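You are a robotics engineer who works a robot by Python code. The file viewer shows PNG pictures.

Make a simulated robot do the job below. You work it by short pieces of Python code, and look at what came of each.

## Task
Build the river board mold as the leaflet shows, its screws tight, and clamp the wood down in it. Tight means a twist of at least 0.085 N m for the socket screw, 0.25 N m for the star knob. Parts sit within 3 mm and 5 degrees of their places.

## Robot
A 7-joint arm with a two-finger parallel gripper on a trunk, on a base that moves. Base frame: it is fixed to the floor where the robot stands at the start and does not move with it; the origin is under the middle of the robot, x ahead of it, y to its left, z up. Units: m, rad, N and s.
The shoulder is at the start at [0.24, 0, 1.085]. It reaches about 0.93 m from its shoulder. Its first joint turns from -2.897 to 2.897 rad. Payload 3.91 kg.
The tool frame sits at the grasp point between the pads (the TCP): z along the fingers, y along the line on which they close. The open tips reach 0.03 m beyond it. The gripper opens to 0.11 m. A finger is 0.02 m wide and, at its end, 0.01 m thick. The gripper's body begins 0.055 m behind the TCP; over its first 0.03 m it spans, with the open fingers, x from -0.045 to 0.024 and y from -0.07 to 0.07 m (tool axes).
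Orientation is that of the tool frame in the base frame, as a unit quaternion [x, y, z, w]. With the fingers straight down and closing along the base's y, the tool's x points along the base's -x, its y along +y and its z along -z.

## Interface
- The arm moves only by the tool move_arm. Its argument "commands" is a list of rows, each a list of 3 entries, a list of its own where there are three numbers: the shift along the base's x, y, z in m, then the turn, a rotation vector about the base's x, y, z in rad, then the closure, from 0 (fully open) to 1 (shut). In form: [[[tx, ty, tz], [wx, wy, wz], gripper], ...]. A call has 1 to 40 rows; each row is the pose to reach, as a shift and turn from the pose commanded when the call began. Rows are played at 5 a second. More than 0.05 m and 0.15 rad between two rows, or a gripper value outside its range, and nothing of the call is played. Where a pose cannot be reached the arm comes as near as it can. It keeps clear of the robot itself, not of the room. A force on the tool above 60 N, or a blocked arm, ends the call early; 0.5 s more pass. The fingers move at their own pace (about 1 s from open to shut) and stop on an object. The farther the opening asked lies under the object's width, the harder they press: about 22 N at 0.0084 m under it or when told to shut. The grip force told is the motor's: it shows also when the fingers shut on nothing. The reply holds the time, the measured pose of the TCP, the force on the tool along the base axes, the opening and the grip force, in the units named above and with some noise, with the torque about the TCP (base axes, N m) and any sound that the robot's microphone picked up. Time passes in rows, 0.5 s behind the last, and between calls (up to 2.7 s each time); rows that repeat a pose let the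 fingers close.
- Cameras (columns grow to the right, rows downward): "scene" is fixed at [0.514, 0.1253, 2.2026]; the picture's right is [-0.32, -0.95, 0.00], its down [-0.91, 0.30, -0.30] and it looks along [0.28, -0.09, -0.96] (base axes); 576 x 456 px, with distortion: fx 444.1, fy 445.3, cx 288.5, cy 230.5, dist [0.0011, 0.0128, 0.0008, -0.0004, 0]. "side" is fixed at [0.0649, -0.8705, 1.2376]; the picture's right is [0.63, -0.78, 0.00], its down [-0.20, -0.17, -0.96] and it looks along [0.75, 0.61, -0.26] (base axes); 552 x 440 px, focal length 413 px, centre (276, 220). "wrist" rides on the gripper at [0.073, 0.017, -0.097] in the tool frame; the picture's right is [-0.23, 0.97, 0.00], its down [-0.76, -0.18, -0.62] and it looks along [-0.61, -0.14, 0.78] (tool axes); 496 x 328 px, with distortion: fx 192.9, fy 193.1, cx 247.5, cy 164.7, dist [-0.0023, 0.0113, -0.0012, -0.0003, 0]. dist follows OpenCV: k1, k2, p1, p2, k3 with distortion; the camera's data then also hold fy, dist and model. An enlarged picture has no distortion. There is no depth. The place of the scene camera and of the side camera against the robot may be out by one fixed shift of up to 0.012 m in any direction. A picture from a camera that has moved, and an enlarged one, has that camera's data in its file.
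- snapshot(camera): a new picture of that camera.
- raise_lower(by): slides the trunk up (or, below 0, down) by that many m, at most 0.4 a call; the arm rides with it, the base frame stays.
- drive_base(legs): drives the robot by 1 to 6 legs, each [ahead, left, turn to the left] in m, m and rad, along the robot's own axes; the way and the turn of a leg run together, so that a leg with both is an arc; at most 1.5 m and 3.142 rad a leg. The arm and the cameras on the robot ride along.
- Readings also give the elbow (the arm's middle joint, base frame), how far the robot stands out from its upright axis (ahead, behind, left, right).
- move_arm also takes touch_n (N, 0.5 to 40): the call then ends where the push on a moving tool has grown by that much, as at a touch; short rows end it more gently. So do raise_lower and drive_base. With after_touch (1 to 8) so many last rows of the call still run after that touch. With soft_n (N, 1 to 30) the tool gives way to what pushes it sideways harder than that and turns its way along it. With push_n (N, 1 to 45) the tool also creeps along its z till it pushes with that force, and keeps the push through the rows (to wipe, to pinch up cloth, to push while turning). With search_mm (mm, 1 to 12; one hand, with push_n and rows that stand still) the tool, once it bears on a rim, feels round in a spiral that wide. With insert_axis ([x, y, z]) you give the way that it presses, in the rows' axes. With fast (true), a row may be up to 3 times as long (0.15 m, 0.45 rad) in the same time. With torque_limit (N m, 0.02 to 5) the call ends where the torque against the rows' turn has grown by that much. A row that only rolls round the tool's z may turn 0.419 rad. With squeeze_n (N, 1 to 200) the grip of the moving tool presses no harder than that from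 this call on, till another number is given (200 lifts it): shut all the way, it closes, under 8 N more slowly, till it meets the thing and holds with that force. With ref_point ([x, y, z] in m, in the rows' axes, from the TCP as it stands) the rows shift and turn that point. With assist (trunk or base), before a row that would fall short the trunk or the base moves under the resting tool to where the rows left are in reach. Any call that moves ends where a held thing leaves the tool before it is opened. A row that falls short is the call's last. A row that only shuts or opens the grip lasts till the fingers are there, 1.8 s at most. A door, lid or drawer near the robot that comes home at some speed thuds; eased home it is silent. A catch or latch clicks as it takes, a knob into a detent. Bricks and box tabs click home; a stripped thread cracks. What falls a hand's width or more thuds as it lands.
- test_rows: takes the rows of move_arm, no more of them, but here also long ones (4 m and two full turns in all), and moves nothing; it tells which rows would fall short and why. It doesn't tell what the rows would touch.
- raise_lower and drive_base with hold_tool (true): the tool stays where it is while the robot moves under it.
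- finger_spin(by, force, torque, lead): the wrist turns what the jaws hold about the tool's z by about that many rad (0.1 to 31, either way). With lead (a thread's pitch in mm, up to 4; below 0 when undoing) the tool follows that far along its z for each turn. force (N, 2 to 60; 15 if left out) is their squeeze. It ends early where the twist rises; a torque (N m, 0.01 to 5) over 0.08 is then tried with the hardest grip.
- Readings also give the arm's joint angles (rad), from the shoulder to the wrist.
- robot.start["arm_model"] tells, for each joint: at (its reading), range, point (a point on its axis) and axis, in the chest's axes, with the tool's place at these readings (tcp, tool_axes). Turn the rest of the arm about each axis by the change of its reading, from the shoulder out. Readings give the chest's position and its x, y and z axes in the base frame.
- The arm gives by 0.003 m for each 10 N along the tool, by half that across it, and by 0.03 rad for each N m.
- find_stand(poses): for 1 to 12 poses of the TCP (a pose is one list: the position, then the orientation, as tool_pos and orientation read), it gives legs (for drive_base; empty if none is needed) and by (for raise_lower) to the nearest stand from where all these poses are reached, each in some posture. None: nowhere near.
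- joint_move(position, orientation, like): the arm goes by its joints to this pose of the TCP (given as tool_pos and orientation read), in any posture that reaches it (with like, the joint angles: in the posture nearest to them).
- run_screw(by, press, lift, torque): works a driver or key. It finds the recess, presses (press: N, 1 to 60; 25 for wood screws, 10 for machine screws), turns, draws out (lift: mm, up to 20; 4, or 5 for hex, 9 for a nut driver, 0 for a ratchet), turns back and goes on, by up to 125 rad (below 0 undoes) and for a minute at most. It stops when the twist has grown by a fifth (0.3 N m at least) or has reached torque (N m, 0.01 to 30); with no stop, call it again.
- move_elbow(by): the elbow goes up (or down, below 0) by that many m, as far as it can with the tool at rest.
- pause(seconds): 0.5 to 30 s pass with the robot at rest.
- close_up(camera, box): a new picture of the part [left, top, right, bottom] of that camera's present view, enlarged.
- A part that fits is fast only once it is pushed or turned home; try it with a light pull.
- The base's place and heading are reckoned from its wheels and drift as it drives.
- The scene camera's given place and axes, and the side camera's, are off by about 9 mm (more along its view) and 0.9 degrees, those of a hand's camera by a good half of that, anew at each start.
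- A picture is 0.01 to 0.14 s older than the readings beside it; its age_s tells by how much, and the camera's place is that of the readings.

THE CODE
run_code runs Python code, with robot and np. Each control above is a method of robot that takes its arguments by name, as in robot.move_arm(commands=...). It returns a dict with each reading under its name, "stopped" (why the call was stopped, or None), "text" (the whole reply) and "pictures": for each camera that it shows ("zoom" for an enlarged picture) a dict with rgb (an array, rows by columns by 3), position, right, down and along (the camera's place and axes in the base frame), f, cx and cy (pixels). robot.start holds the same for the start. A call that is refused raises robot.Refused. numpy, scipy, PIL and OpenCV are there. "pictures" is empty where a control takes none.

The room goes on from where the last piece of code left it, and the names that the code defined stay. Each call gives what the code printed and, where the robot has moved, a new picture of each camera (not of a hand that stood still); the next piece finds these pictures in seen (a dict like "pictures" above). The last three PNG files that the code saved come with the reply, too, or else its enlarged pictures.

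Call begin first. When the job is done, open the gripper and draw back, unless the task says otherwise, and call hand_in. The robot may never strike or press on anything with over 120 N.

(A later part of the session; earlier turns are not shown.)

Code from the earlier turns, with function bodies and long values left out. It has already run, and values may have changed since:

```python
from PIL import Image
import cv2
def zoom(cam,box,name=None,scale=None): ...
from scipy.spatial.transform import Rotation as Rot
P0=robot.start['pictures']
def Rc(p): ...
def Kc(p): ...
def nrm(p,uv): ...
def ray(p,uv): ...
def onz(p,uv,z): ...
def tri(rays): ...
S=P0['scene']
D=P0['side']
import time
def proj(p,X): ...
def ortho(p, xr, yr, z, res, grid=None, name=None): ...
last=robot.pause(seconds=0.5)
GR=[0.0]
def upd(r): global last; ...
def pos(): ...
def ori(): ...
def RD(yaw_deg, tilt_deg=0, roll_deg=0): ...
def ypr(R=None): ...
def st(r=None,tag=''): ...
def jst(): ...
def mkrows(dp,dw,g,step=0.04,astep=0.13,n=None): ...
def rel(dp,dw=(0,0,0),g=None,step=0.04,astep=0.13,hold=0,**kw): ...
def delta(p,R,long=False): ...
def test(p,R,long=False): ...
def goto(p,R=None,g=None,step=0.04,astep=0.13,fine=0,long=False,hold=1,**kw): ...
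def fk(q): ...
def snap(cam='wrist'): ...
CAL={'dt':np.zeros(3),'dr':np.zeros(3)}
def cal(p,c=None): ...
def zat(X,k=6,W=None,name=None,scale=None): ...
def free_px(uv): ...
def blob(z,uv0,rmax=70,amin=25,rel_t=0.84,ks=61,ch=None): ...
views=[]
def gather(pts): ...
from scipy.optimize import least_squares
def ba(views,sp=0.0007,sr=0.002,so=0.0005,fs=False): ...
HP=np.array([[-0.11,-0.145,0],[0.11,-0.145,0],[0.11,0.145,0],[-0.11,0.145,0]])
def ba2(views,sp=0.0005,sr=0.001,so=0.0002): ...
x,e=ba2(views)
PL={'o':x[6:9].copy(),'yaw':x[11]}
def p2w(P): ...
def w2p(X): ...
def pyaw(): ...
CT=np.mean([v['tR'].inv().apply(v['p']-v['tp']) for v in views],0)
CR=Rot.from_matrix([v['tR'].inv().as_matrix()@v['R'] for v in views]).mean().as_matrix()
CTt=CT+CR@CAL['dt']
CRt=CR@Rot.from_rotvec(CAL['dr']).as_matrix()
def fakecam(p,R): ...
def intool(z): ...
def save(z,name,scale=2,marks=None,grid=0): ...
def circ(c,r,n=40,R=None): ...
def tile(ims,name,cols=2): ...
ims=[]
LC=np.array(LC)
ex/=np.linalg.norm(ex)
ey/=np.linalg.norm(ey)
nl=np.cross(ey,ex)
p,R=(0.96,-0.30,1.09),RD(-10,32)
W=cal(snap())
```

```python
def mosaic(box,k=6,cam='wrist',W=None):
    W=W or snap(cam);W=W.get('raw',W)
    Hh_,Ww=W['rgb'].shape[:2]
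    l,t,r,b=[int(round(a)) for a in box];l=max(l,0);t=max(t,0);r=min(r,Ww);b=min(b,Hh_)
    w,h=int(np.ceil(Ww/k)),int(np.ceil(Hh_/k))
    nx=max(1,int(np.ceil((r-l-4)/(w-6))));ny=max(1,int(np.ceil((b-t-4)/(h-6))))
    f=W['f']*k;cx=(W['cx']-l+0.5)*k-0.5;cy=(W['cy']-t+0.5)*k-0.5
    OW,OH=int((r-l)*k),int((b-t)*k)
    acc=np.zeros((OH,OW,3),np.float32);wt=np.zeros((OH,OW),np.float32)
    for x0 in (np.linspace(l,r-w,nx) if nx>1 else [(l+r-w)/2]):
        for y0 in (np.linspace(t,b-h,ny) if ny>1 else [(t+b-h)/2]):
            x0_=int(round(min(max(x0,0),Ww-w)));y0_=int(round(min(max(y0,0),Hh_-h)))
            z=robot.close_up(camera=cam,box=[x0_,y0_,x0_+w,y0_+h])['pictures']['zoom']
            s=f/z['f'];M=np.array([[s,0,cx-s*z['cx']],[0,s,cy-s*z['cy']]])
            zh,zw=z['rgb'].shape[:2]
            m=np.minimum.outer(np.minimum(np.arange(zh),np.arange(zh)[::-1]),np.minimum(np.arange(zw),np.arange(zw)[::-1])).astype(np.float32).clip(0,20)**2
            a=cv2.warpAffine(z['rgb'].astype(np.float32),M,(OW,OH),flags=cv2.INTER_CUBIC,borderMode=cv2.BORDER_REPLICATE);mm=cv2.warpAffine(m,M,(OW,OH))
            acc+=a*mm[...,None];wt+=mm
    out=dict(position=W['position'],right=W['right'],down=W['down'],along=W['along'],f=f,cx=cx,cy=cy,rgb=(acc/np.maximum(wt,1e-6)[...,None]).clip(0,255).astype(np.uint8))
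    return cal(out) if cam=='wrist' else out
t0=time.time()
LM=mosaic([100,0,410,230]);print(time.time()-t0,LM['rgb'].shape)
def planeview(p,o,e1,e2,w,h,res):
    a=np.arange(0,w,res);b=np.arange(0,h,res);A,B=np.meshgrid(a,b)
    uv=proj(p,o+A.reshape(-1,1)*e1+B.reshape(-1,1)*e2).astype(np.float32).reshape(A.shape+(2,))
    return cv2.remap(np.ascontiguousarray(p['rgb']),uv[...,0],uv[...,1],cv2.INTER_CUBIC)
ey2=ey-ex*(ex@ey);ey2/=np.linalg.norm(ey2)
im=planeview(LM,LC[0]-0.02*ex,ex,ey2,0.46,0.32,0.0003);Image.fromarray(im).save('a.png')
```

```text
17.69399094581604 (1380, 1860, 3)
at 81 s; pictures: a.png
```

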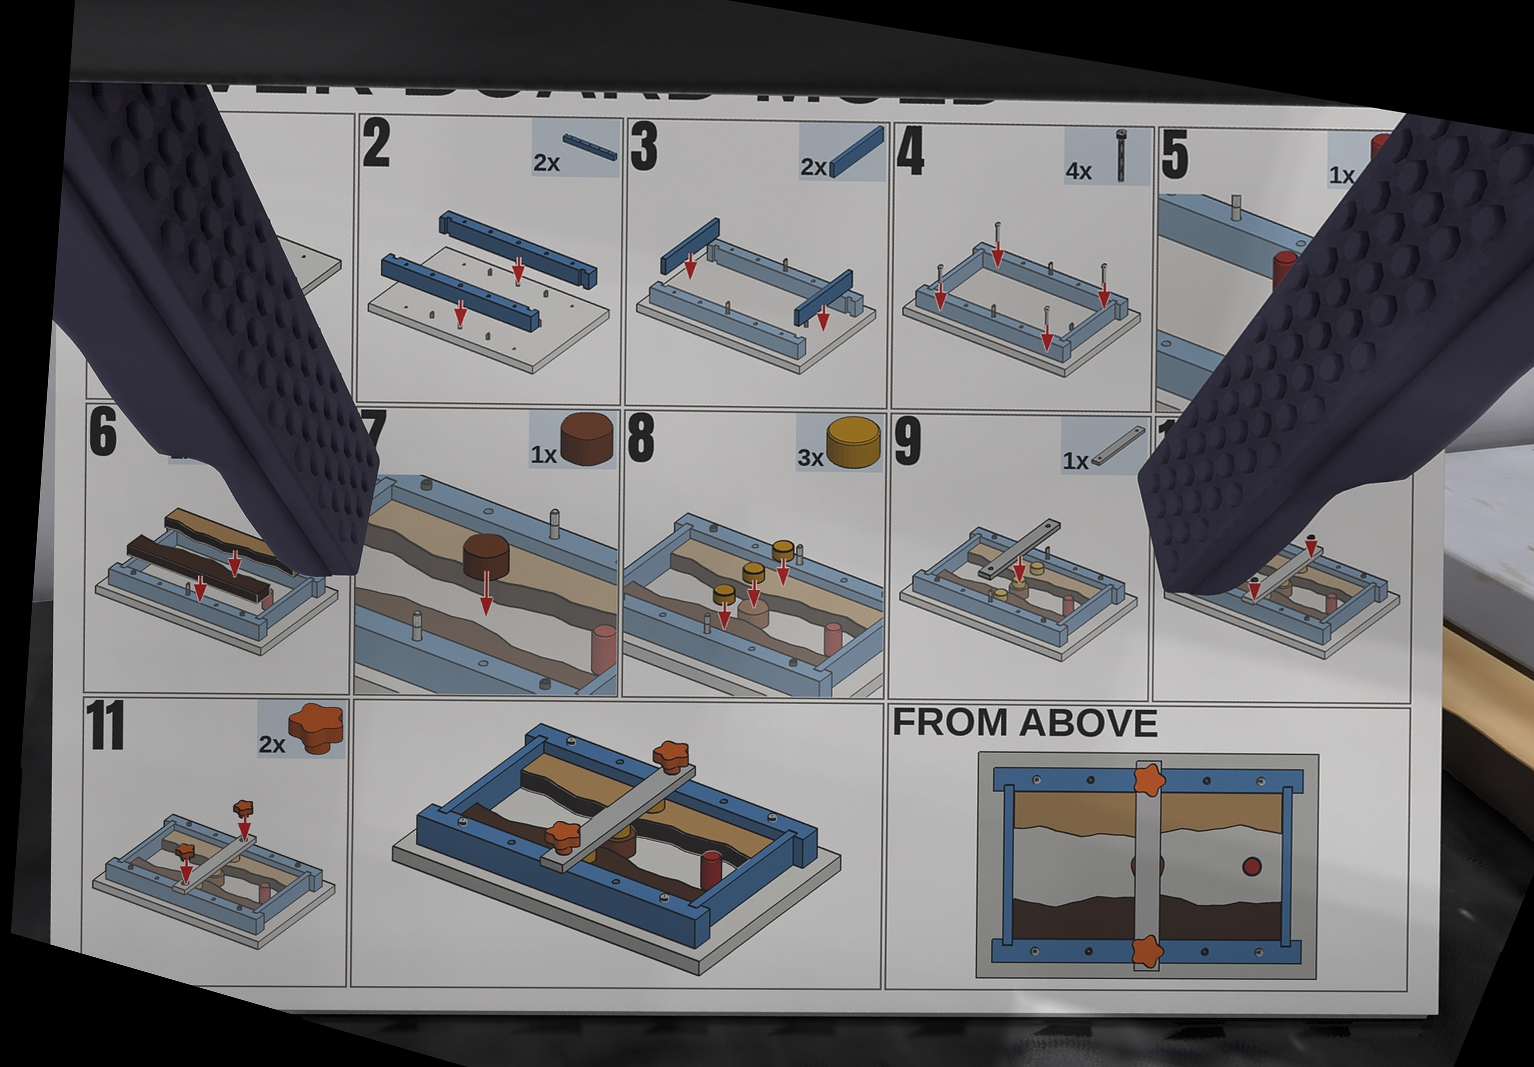

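```python
LO=LC[0]-0.02*ex
def lv(p,x0,y0,x1,y1,name,res=0.0001):
    im=planeview(p,LO+ex*x0*0.0003+ey2*y0*0.0003,ex,ey2,(x1-x0)*0.0003,(y1-y0)*0.0003,res)
    if name: Image.fromarray(im).save(name)
    return im
lv(LM,350,405,890,700,'a.png',0.0001)
lv(LM,960,740,1340,990,'b.png',0.000075)
lv(LM,380,710,860,990,'c.png',0.0001);
```

```text
at 81 s; pictures: a.png, b.png, c.png
```

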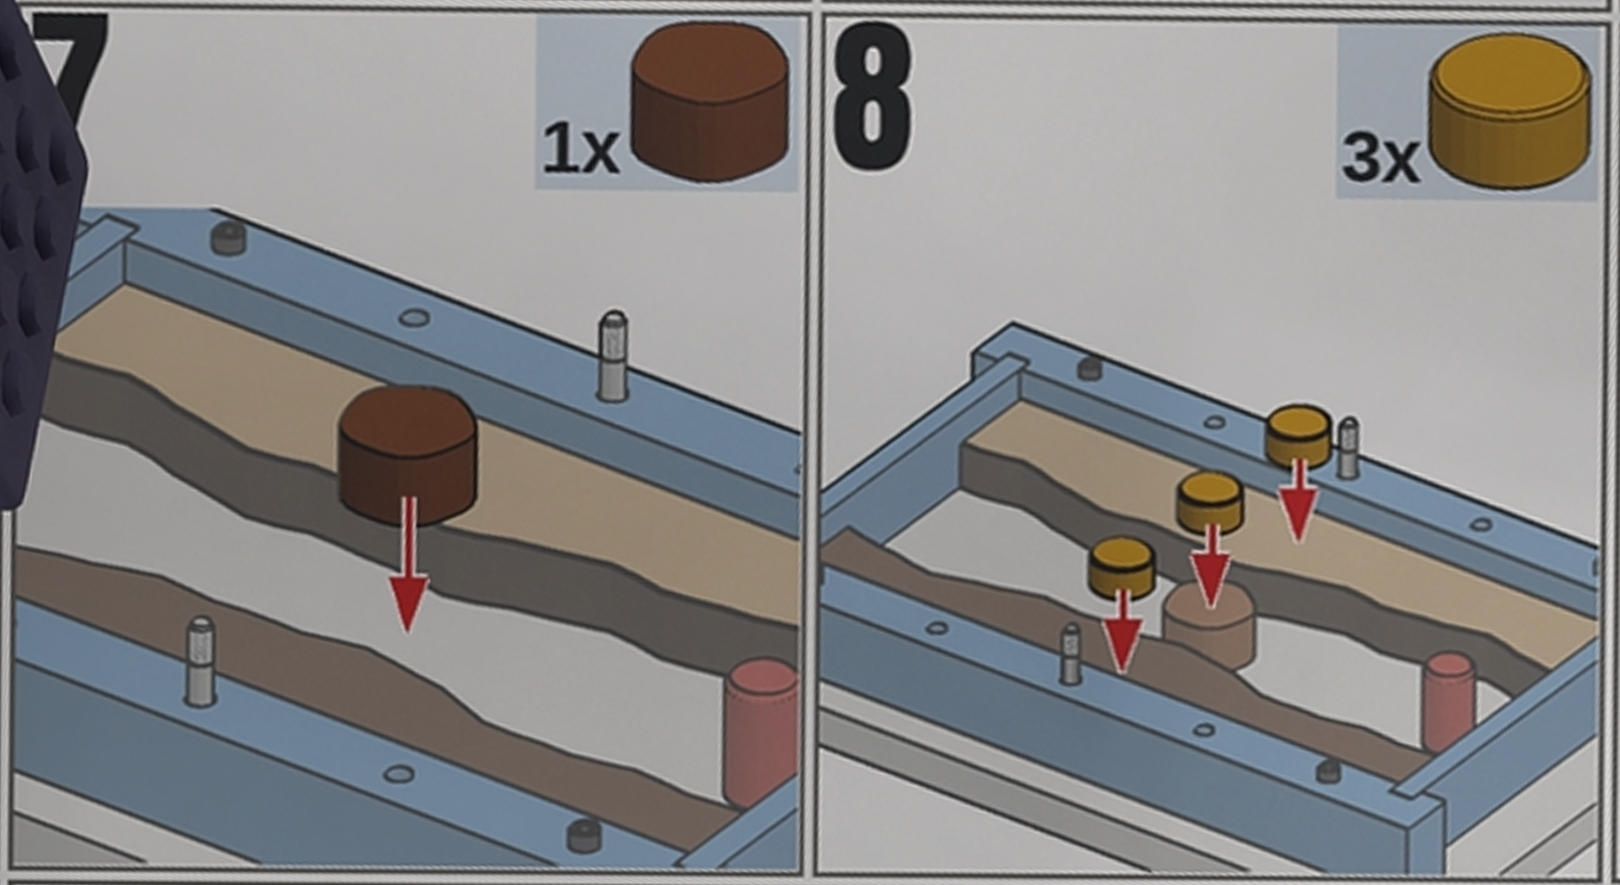

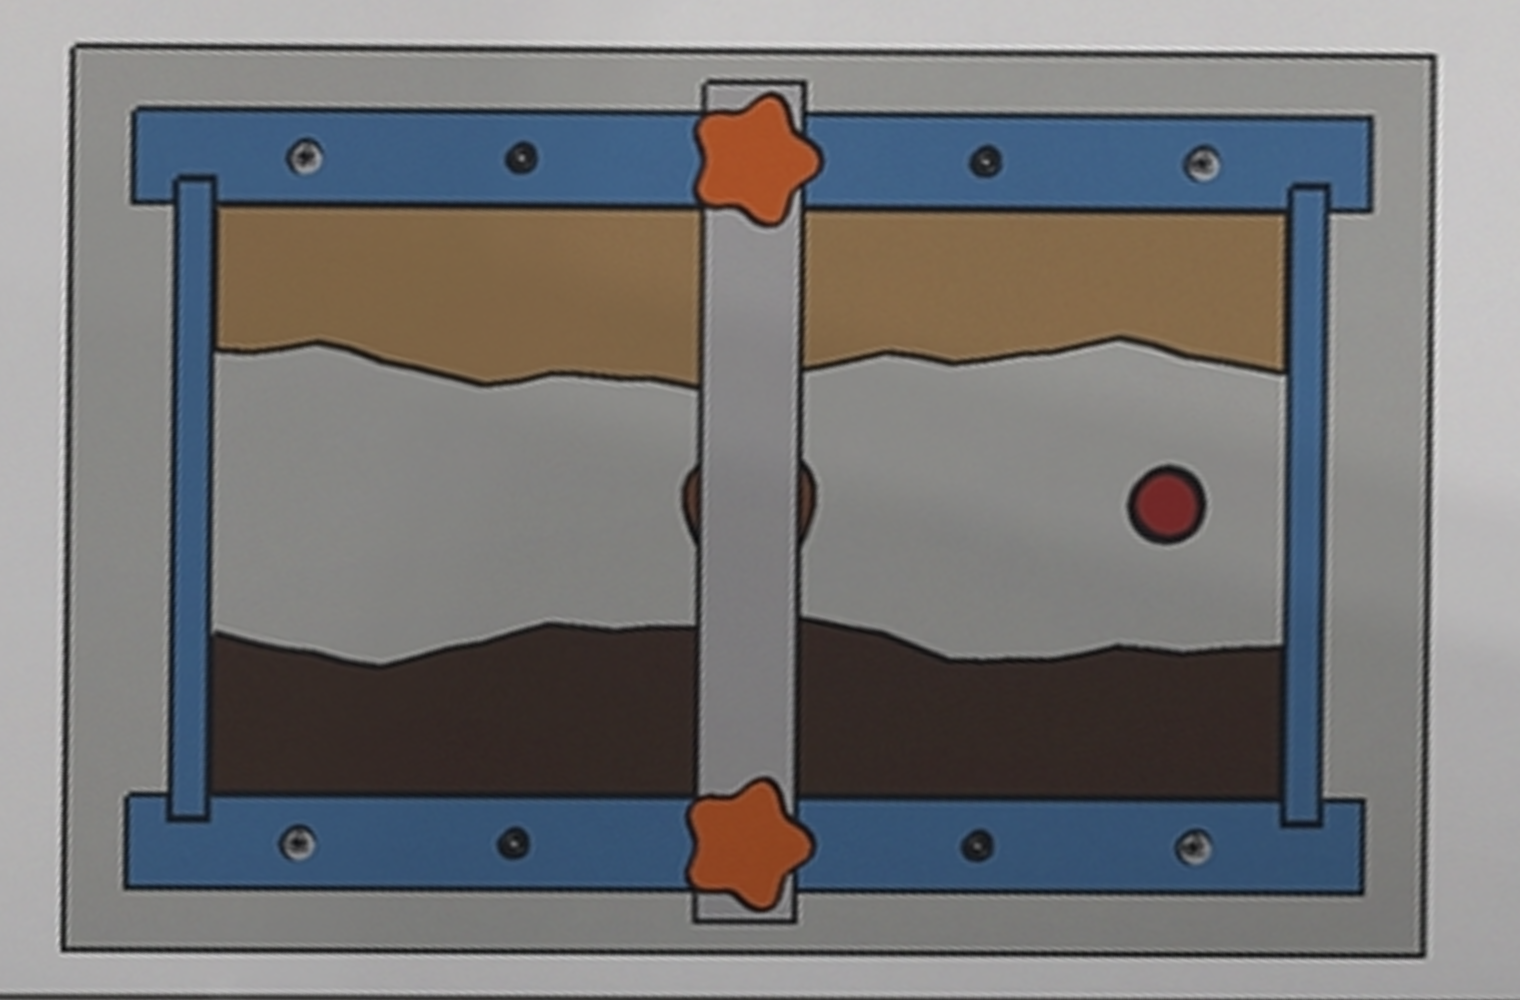

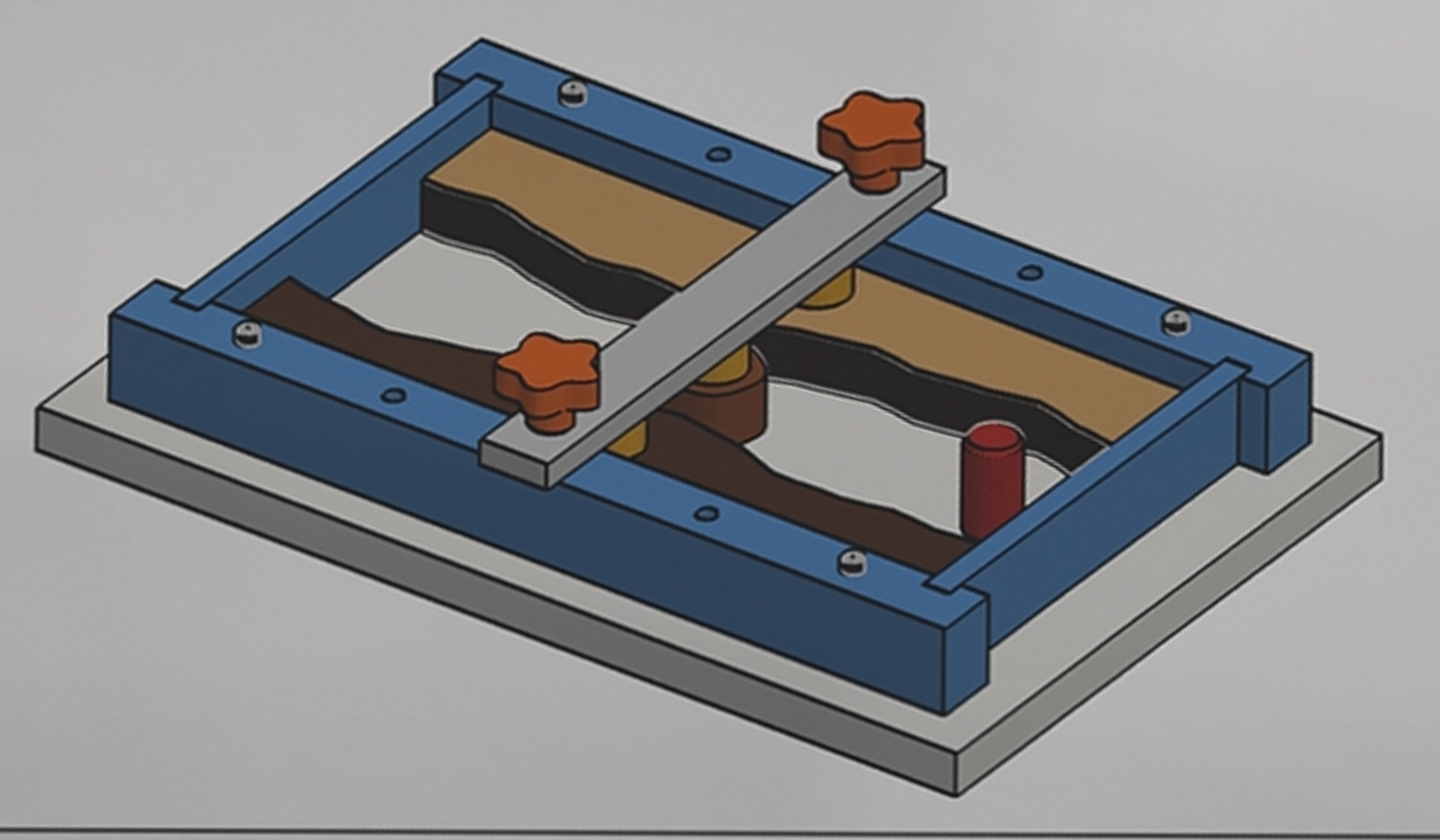

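```python
c7=LO+ex*0.16+ey2*0.15
nl=np.cross(ey2,ex)
p=c7+nl*0.105+np.array([0,0,0.02]);R=RD(-14,30)
print(c7,p,proj(fakecam(p,R),[c7]),test(p,R)['text'])
for sy in (-1,1):
    print('clear',(p+R.apply([0,sy*0.07,0.03])-c7)@nl,(p+R.apply([-0.045,sy*0.07,-0.07])-c7)@nl)
```

```text
[ 1.1235 -0.2703  0.9996] [ 1.034  -0.2548  1.0722] [[265.4288 131.8494]] every row is in reach
clear 0.09349319173987032 0.15763854226461405
clear 0.08461858813187788 0.1487639386566216
at 81 s; pictures: scene, wrist, side
```

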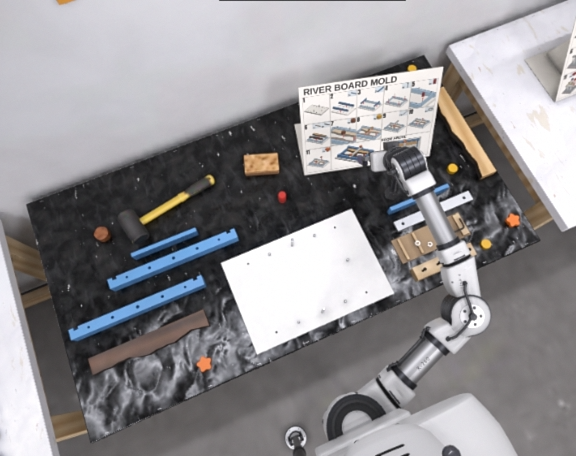

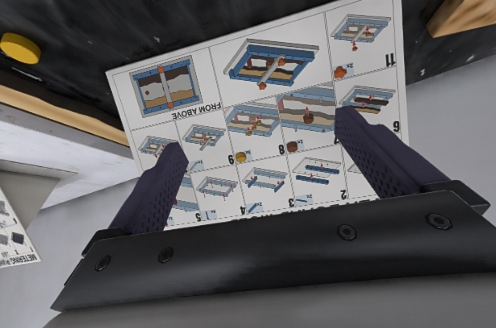

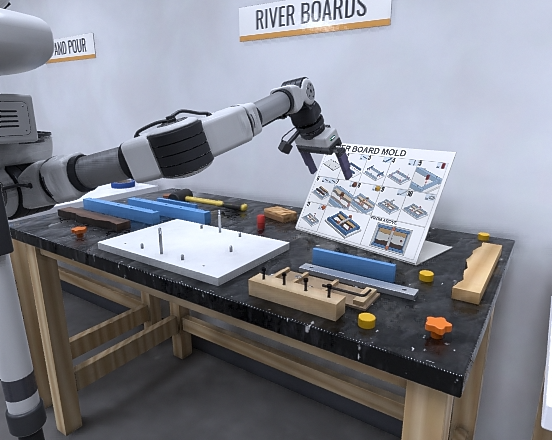

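```python
p=c7+nl*0.085+np.array([0,0,0.02])
print(test(p,R)['text'])
goto(p,R,touch_n=5);upd(robot.pause(seconds=0.5));st();jst()
LM2=mosaic([130,40,370,200])
lv(LM2,350,405,890,700,'a.png',0.0001);
```

```text
every row is in reach
 t 86.6 pos [1.049, -0.2592, 1.0597] ypr [-14.14  30.22   0.37] F [0.04, 0.07, 0.06] T [-0.01, 0.02, -0.02] open 0.1102 gf 0.1 | stop: None 
q [1.025, 1.778, -1.464, 1.03, -1.623, 1.272, -2.777] elbow [0.5961, -0.2401, 1.1608] base [0.1231, 0.0062, 0.079] trunk [-0.6, 0.082]
at 87 s; pictures: scene, wrist, side, a.png
```

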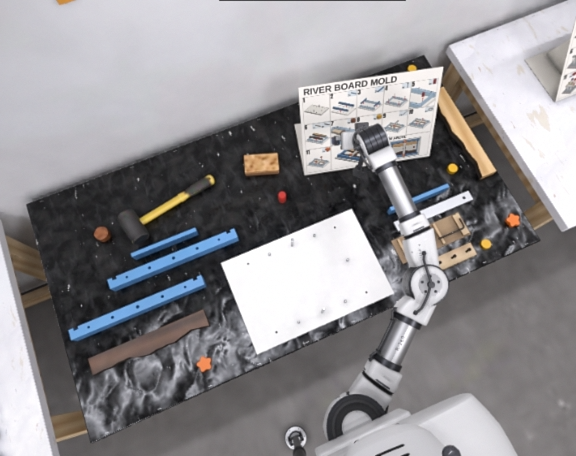

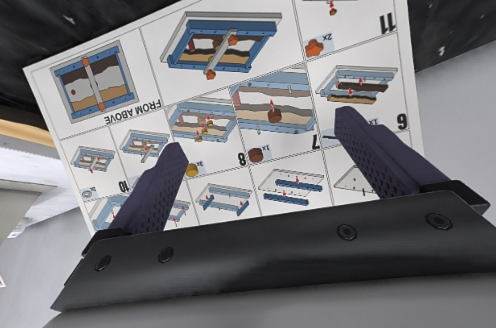

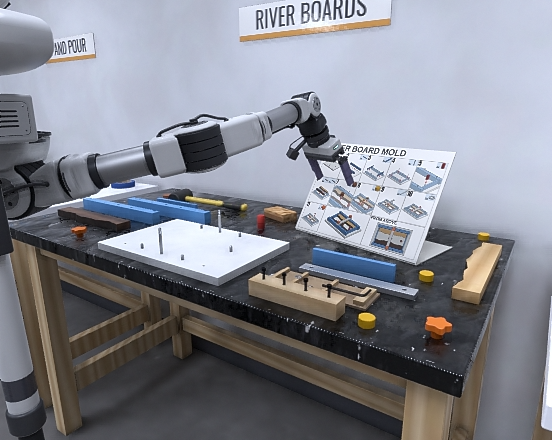

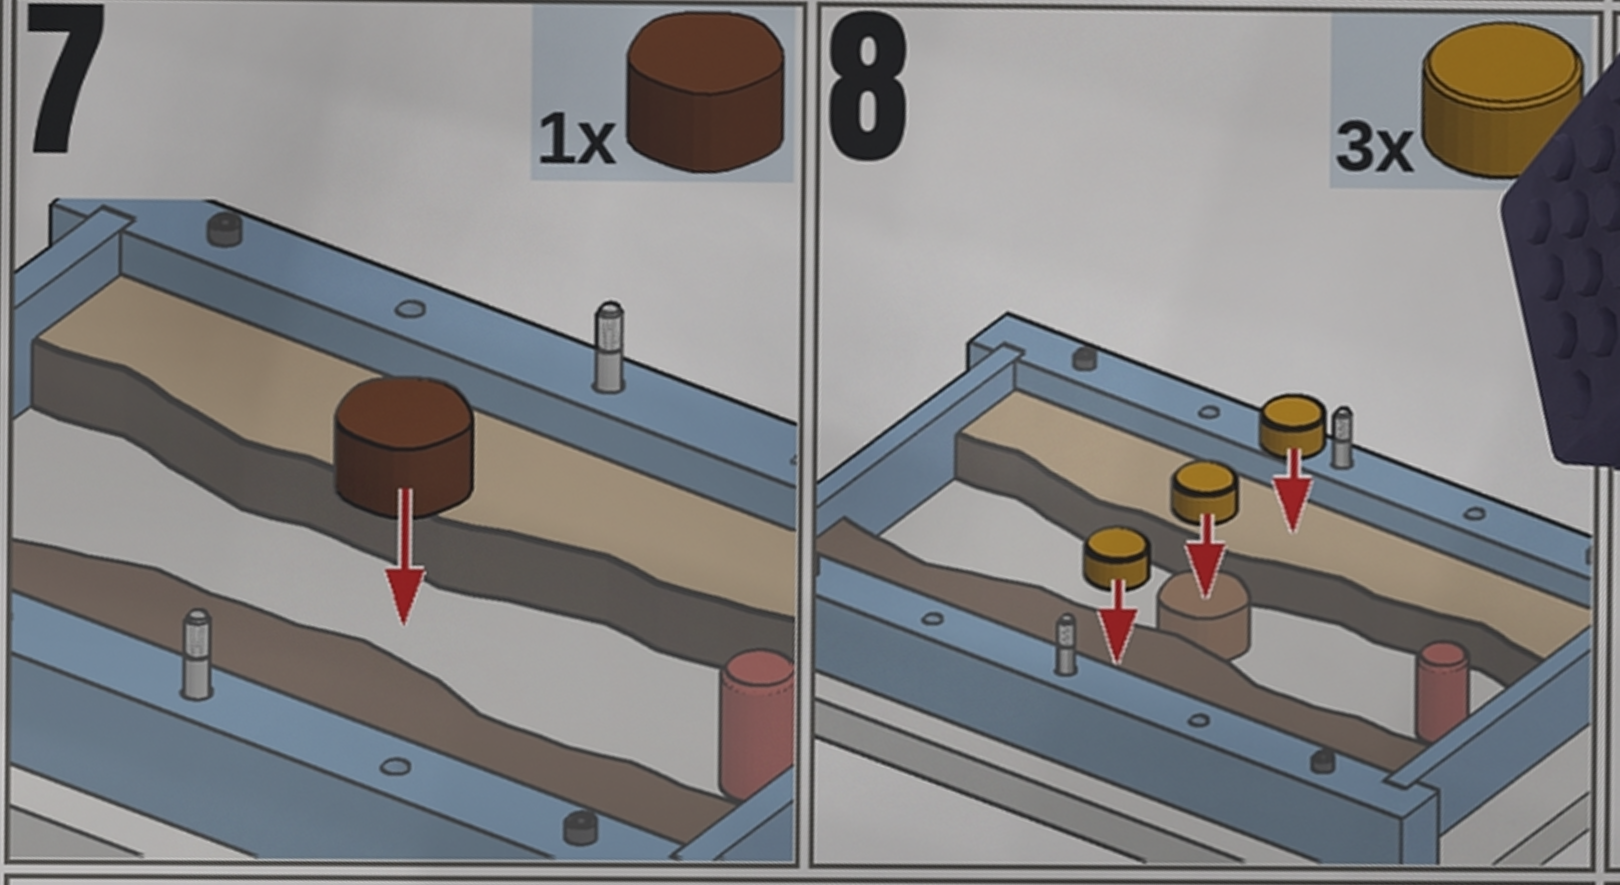

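```python
goto((0.90,-0.2,1.13),RD(-14,10));
goto((0.78,0.1,1.14),RD(0,0));
p,R=(0.80,0.42,1.10),RD(5,0)
print(test(p,R)['text']);goto(p,R);upd(robot.pause(seconds=0.5));st();jst()
M1=mosaic([40,0,460,225],k=3)
def portho(p,xr,yr,z,res,grid=None,name=None):
    # orthographic view in the plate frame, z above the plate top; up=+X, right=-Y
    q=dict(p);Ri=Rot.from_euler('z',-PL['yaw'])
    q['position']=w2p(p['position'])
    for k in ('right','down','along'): q[k]=Ri.apply(p[k])
    return ortho(q,xr,yr,z,res,grid,name)
portho(M1,(-0.2,0.45),(0.15,0.78),0.02,0.0005,0.05,'a.png');
```

```text
every row is in reach
 t 93.6 pos [0.8024, 0.4202, 1.1013] ypr [ 4.93 -0.12 -0.11] F [-0.57, 0.04, 0.22] T [0.03, 0.02, 0.01] open 0.1102 gf 0.0 | stop: None 
q [0.0, 1.972, -1.518, 1.204, -1.206, 1.759, -1.895] elbow [0.6866, 0.0884, 1.2293] base [0.1231, 0.0062, 0.079] trunk [-0.6, 0.082]
at 94 s; pictures: scene, wrist, side, a.png
```

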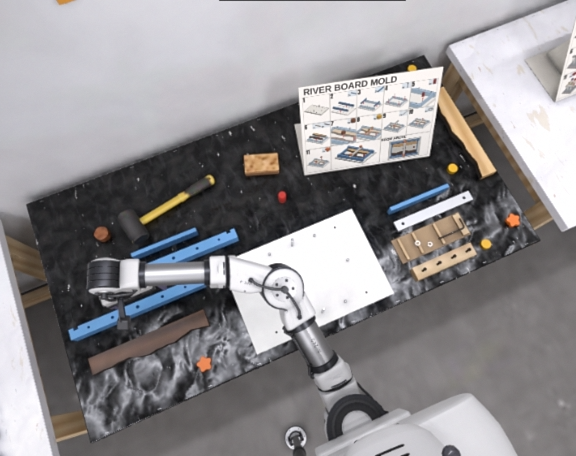

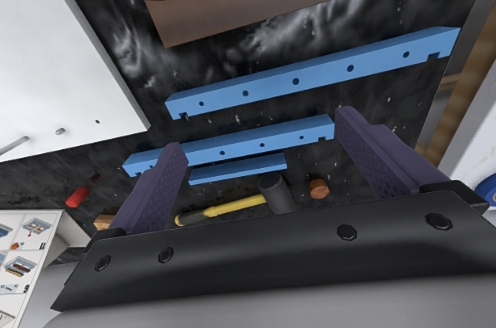

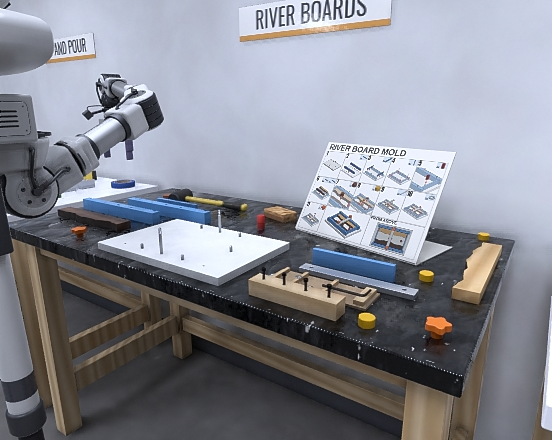

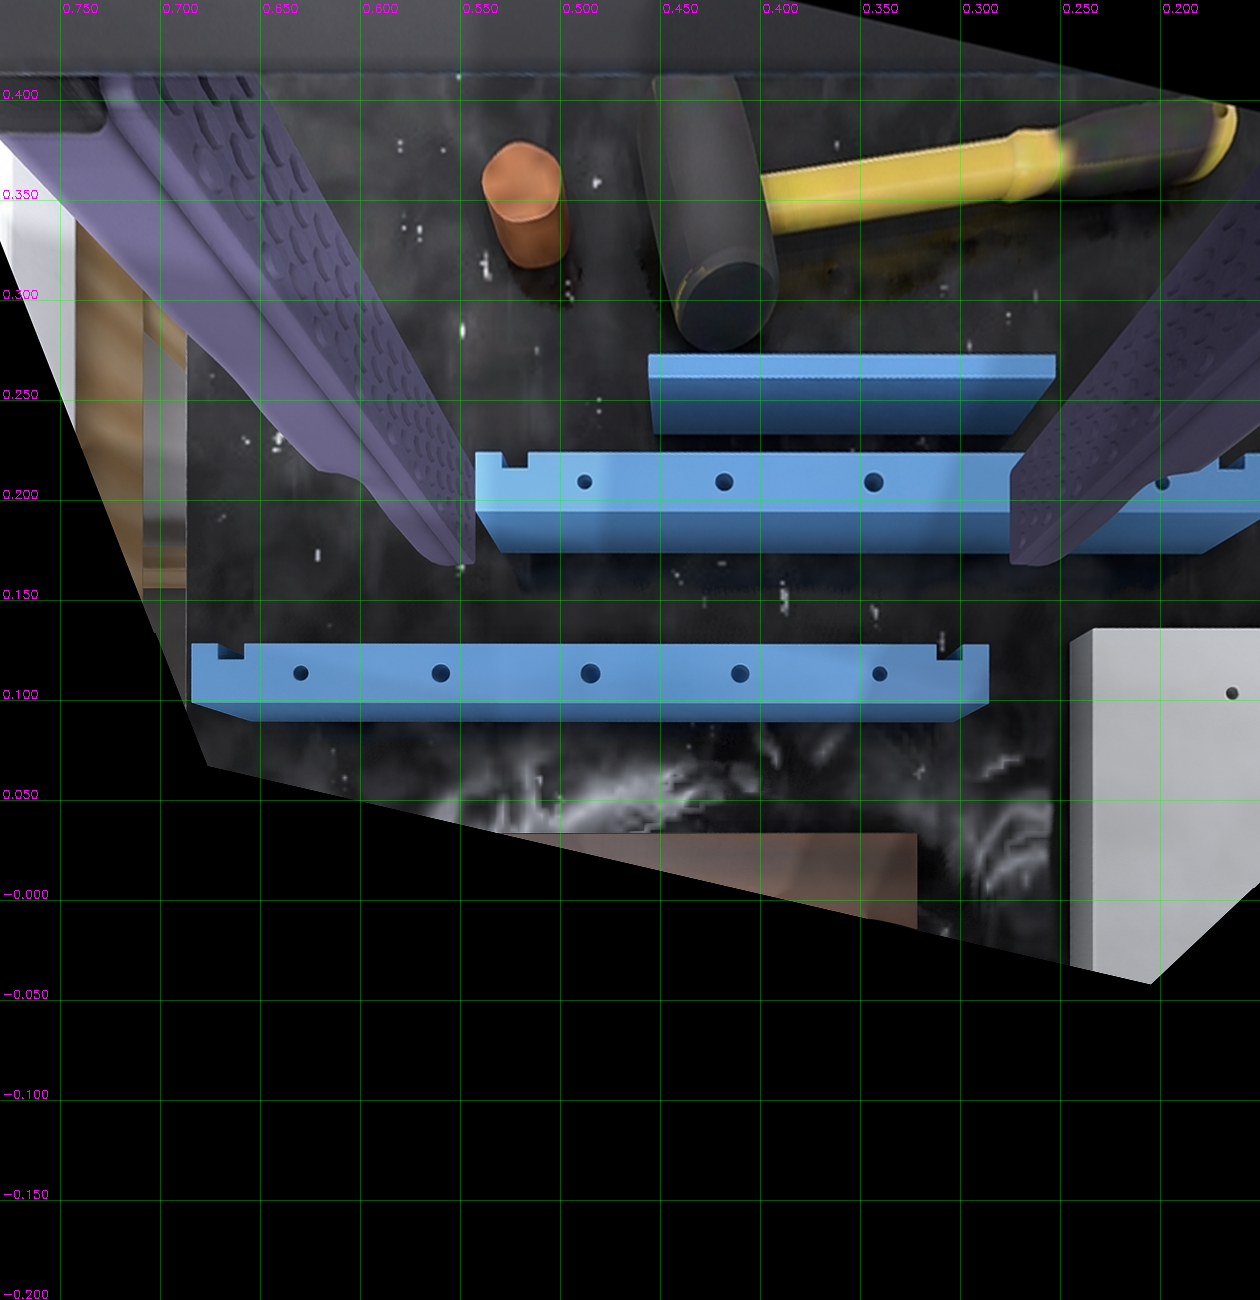

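```python
ZT=0.8605
r1=p2w((0.1135,0.485,0.019));r2=p2w((0.209,0.3435,0.019))
print(r1,r2)
def PR(dy,t=0,ro=0): return RD(pyaw()+dy,t,ro)
def testpath(poses):
    # poses: list of (p,yawdeg_total) ; builds rows along the way
    rows=[];p0=pos();R0=ori();y0=ypr()[0]
    pp,yy=p0,y0
    for p,y in poses:
        n=max(1,int(np.ceil(abs(y-yy)/45)))
        for i in range(1,n+1):
            pi=pp+(np.array(p)-pp)*i/n;yi=yy+(y-yy)*i/n
            rows.append([list(map(float,pi-p0)),[0,0,float(np.radians(yi-y0))],0.0])
        pp,yy=np.array(p),y
    return robot.test_rows(commands=rows)['text']
up=np.array([0,0,0.15])
print('r1 -85',testpath([(r1+up,-85),(r1,-85),(r1+up,-85),(p2w((-0.11,0,0.15)),-85),(p2w((-0.11,0,0.035)),-85)]))
print('r2 95',testpath([(r2+up,95),(r2,95),(r2+up,95),(p2w((0.11,0,0.15)),-85),(p2w((0.11,0,0.035)),-85)]))
print('r2 -85',testpath([(r2+up,-85),(r2,-85),(r2+up,-85),(p2w((0.11,0,0.15)),-265),(p2w((0.11,0,0.035)),-265)]))
print('r1 95',testpath([(r1+up,95),(r1,95),(r1+up,95),(p2w((0.11,0,0.15)),-85),(p2w((0.11,0,0.035)),-85)]))
```

```text
[0.8174 0.4826 0.9   ] [0.9248 0.3499 0.9   ]
r1 -85 every row is in reach
r2 95 would fall short: row 2, 3, 4, 5, 6 (row 2: joint 7 at its end (1 is at the shoulder); short by 0.009 m and 0.105 rad; another posture of the arm reaches the last pose; with assist the robot looks for a place from which the rows are in reach)
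r2 -85 every row is in reach
r1 95 would fall short: row 3, 4, 5, 6 (row 3: joint 7 at its end (1 is at the shoulder); short by 0.025 m and 0.471 rad; another posture of the arm reaches the last pose; with assist the robot looks for a place from which the rows are in reach)
at 94 s; pictures: scene, wrist, side
```

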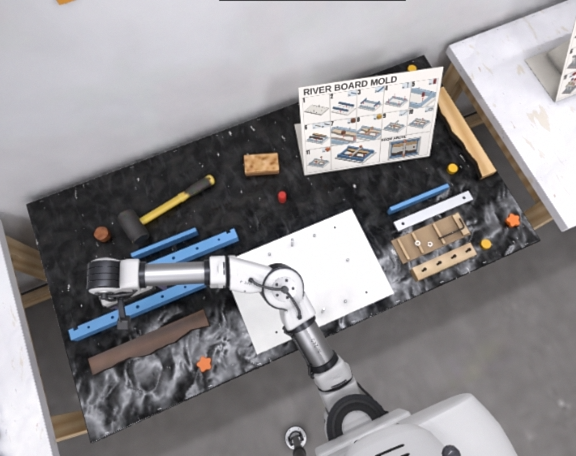

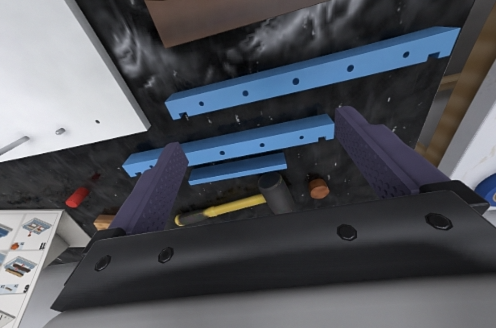

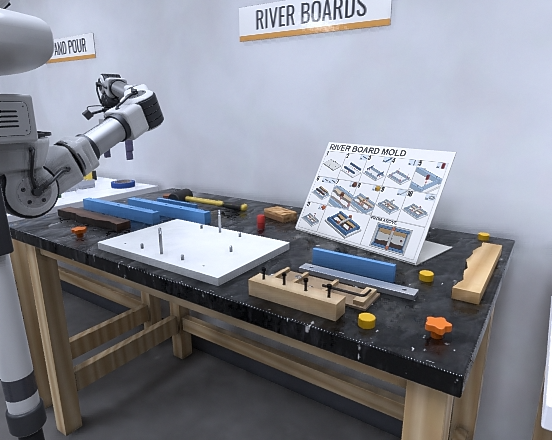

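```python
def grip(w,n=3,**kw):
    GR[0]=float(np.clip(1-w/0.11,0,1))
    return upd(robot.move_arm(commands=[[[0,0,0],[0,0,0],GR[0]]]*n,**kw))
goto(r1+[0,0,0.12],PR(-90));upd(robot.pause(seconds=0.5));st();jst()
ims=[]
def fingerpoly(w,zt=0.03,hw=0.01):
    return [[(-hw,s*w/2,-0.02),(-hw,s*w/2,zt),(hw,s*w/2,zt),(hw,s*w/2,-0.02)] for s in (-1,1)]+[[(hw,s*w/2,zt),(hw,s*(w/2+0.01),zt)] for s in (-1,1)]
FI={}
for w in (0.11,0.06,0.02,0.0):
    grip(w);upd(robot.pause(seconds=0.5));o=last['opening'];print(w,o,last['gripper_force'])
    z=mosaic([150,70,370,216],k=3) if w>0.03 else mosaic([200,90,310,200],k=5)
    FI[w]=(z,o)
    ims.append(save(intool(z),None,1,fingerpoly(o)+[[(0,0,0)],[(0,0,0.03)]]))
tile(ims,'a.png')
grip(0.06);
```

```text
t 97.0 pos [0.8161, 0.482, 1.0177] ypr [-85.06   0.33   0.15] F [-0.34, 0.27, 0.02] T [-0.01, 0.0, 0.01] open 0.1102 gf 0.0 | stop: None 
q [-0.19, 1.916, -1.761, 1.033, -1.182, 1.593, -0.382] elbow [0.6777, 0.1493, 1.2045] base [0.1231, 0.0062, 0.079] trunk [-0.6, 0.082]
0.11 0.1102 0.1
0.06 0.0599 0.1
0.02 0.0198 0.0
0.0 0.0 17.2
at 106 s; pictures: scene, wrist, side, a.png
```

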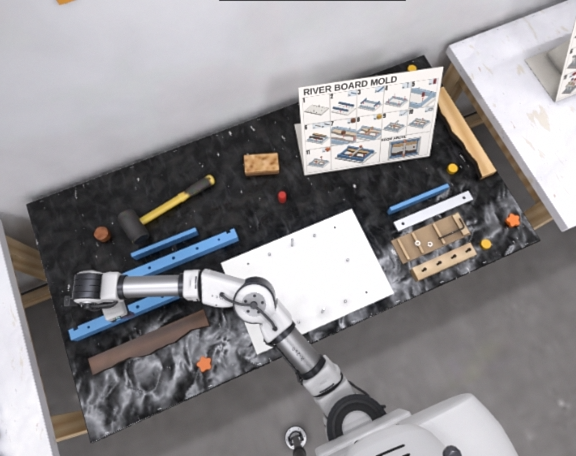

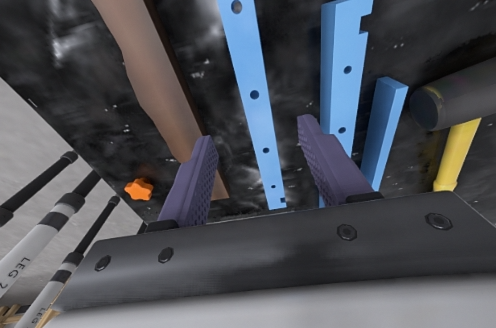

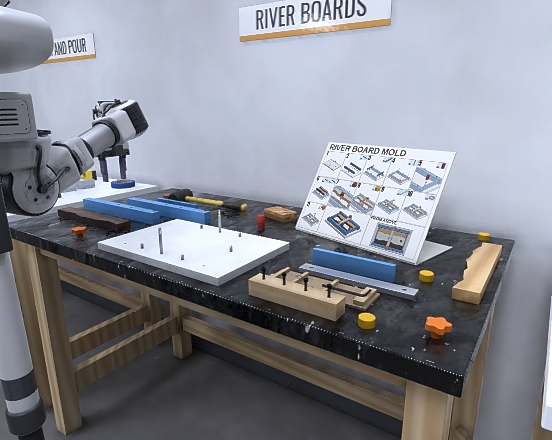

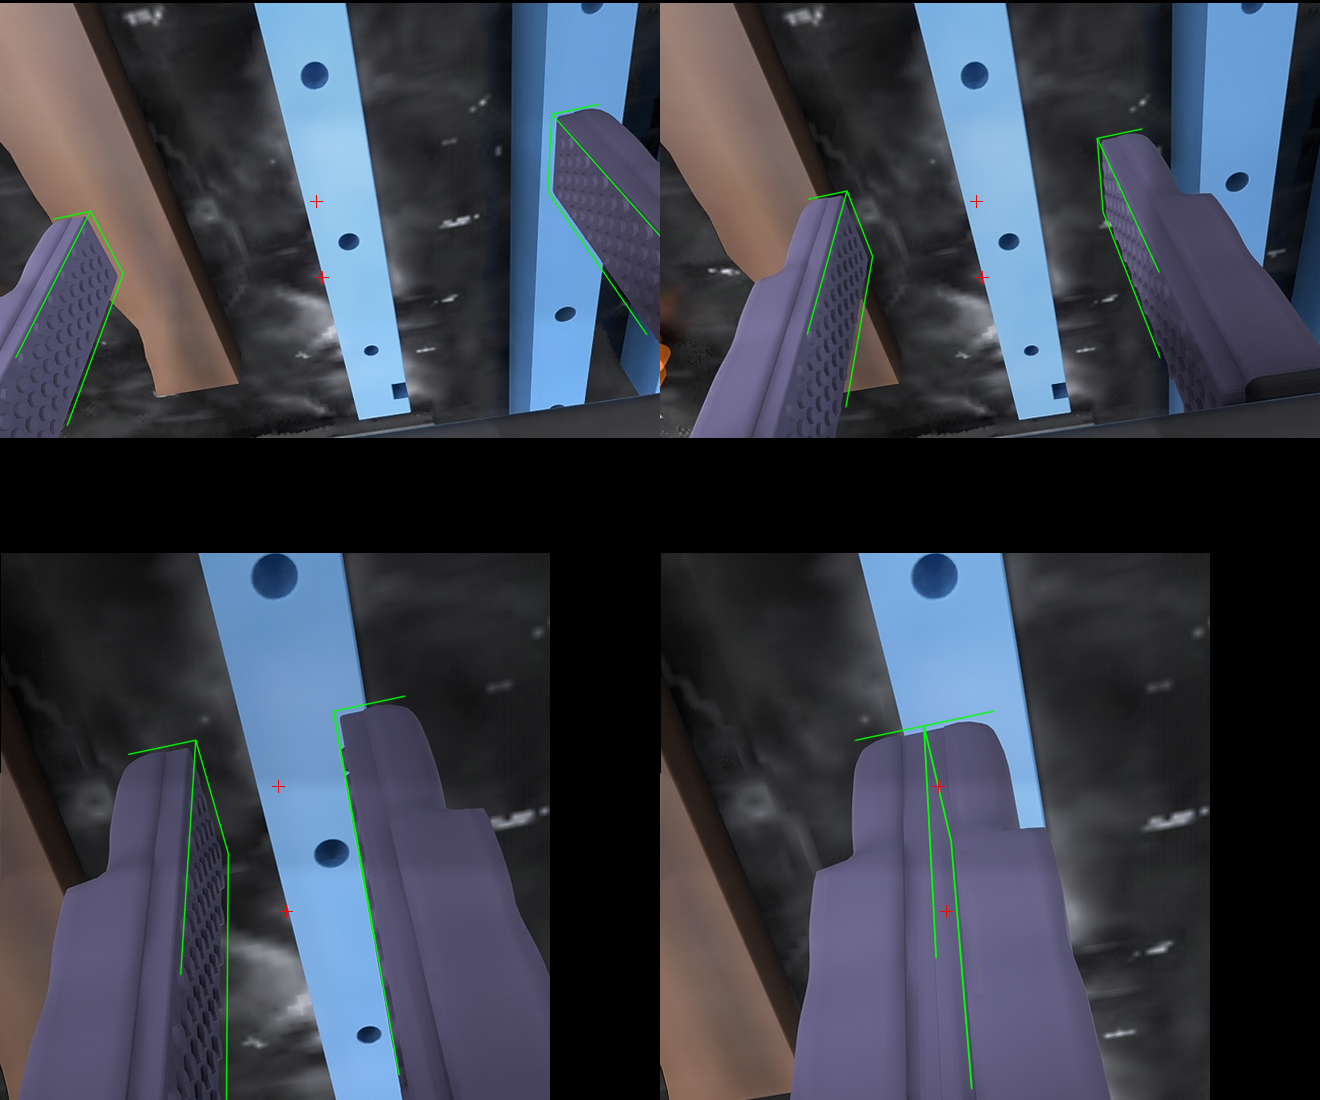

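```python
def holes(pts,k=6,W=None,rmax=60,ks=91,rel_t=0.75,ch=None,name=None):
    W=W or cal(snap());out={};ims=[]
    for i,X in enumerate(pts):
        u,v=proj(W,X)[0]
        if not(4<u<492 and 4<v<240): continue
        z=zat(X,k,W)
        b=blob(z,proj(z,X)[0],rmax=rmax,ks=ks,rel_t=rel_t,ch=ch)
        im=z['rgb'].copy()
        if b is not None:
            out[i]=(z,b[1],b[3]);cv2.drawMarker(im,tuple(int(round(a)) for a in b[1]),(255,0,0),cv2.MARKER_CROSS,15,1)
        ims.append(im)
    if name and ims: tile(ims,name,3 if len(ims)>4 else 2)
    return out
RH=np.array([[0,y,0] for y in (-0.145,-0.075,0,0.075,0.145)])
def fit2d(A,B):
    A=np.array(A)[:,:2];B=np.array(B)[:,:2];a=A-A.mean(0);b=B-B.mean(0)
    th=np.arctan2((a[:,0]*b[:,1]-a[:,1]*b[:,0]).sum(),(a*b).sum())
    R=np.array([[np.cos(th),-np.sin(th)],[np.sin(th),np.cos(th)]]);t=B.mean(0)-R@A.mean(0)
    return t,th,(B-(A@R.T+t))
upd(robot.pause(seconds=0.5))
hs=holes(p2w(RH+(0.1135,0.485,0.019)),name='a.png')
for i,(z,uv,sz) in hs.items():
    X=onz(z,uv,0.900);print(i,w2p(X),sz*np.linalg.norm(X-z['position'])/z['f']*(Rc(z)[:,2]@(X-z['position'])/np.linalg.norm(X-z['position'])))
```

```text
0 [0.1133 0.339  0.019 ] [0.0054 0.0078]
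1 [0.1134 0.4093 0.019 ] [0.0075 0.0094]
2 [0.1135 0.4846 0.019 ] [0.0098 0.0102]
at 106 s; pictures: scene, wrist, side, a.png
```

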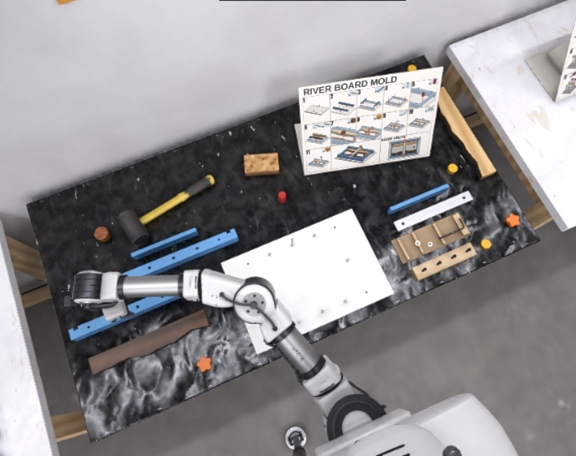

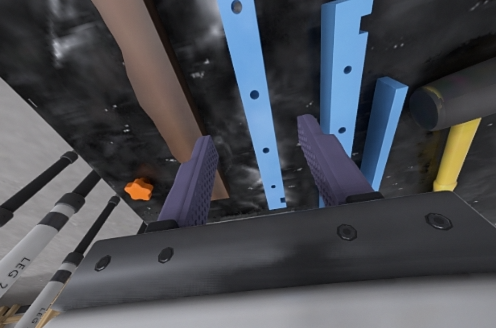

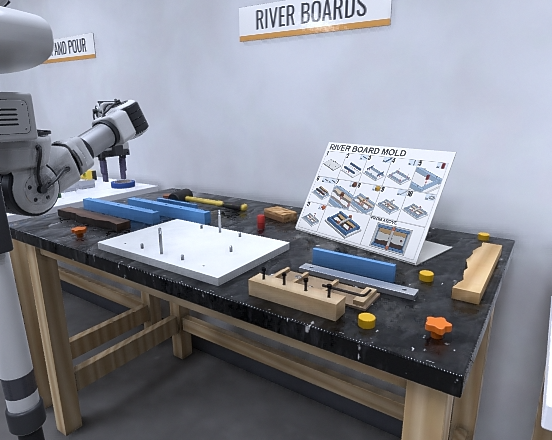

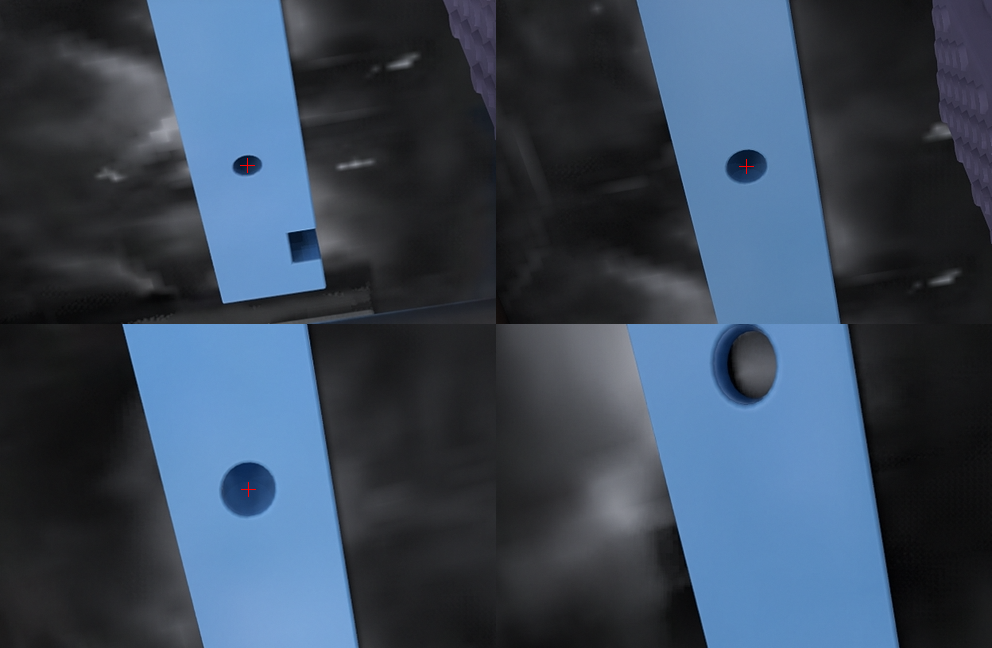

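```python
r1=p2w((0.1134,0.4848,0.019))
grip(0.05)
goto([r1[0],r1[1],0.95],PR(-90));st()
goto([r1[0],r1[1],0.899],PR(-90),touch_n=6);st();jst()
grip(0.0,4);st()
F0=np.array(upd(robot.pause(seconds=1))['mean force']);print(F0)
rel((0,0,0.03),step=0.01);upd(robot.pause(seconds=1));st()
```

```text
t 108.4 pos [0.8175, 0.4831, 0.9507] ypr [-85.06  -0.17  -0.15] F [0.0, 0.6, 0.1] T [0.01, -0.01, 0.0] open 0.0503 gf 0.1 | stop: None 
 t 111.0 pos [0.817, 0.4838, 0.8976] ypr [-85.06  -0.17  -0.15] F [-0.4, -0.4, 0.6] T [-0.02, -0.01, -0.04] open 0.0503 gf 0.1 | stop: None 
q [-0.169, 1.789, -1.868, 1.122, -1.237, 1.403, -0.344] elbow [0.6962, 0.1445, 1.1515] base [0.1231, 0.0061, 0.079] trunk [-0.6, 0.082]
 t 112.4 pos [0.817, 0.4837, 0.8976] ypr [-85.06  -0.23   0.25] F [0.45, -0.06, 0.4] T [0.07, 0.03, 0.04] open 0.03 gf 21.8 | stop: None 
[ 0.92 -0.64  0.35]
 t 115.6 pos [0.8174, 0.4821, 0.9283] ypr [-85.06  -0.23   0.25] F [0.02, -0.28, -4.46] T [-0.05, 0.01, -0.02] open 0.03 gf 22.3 | stop: None
at 116 s; pictures: scene, wrist, side
```

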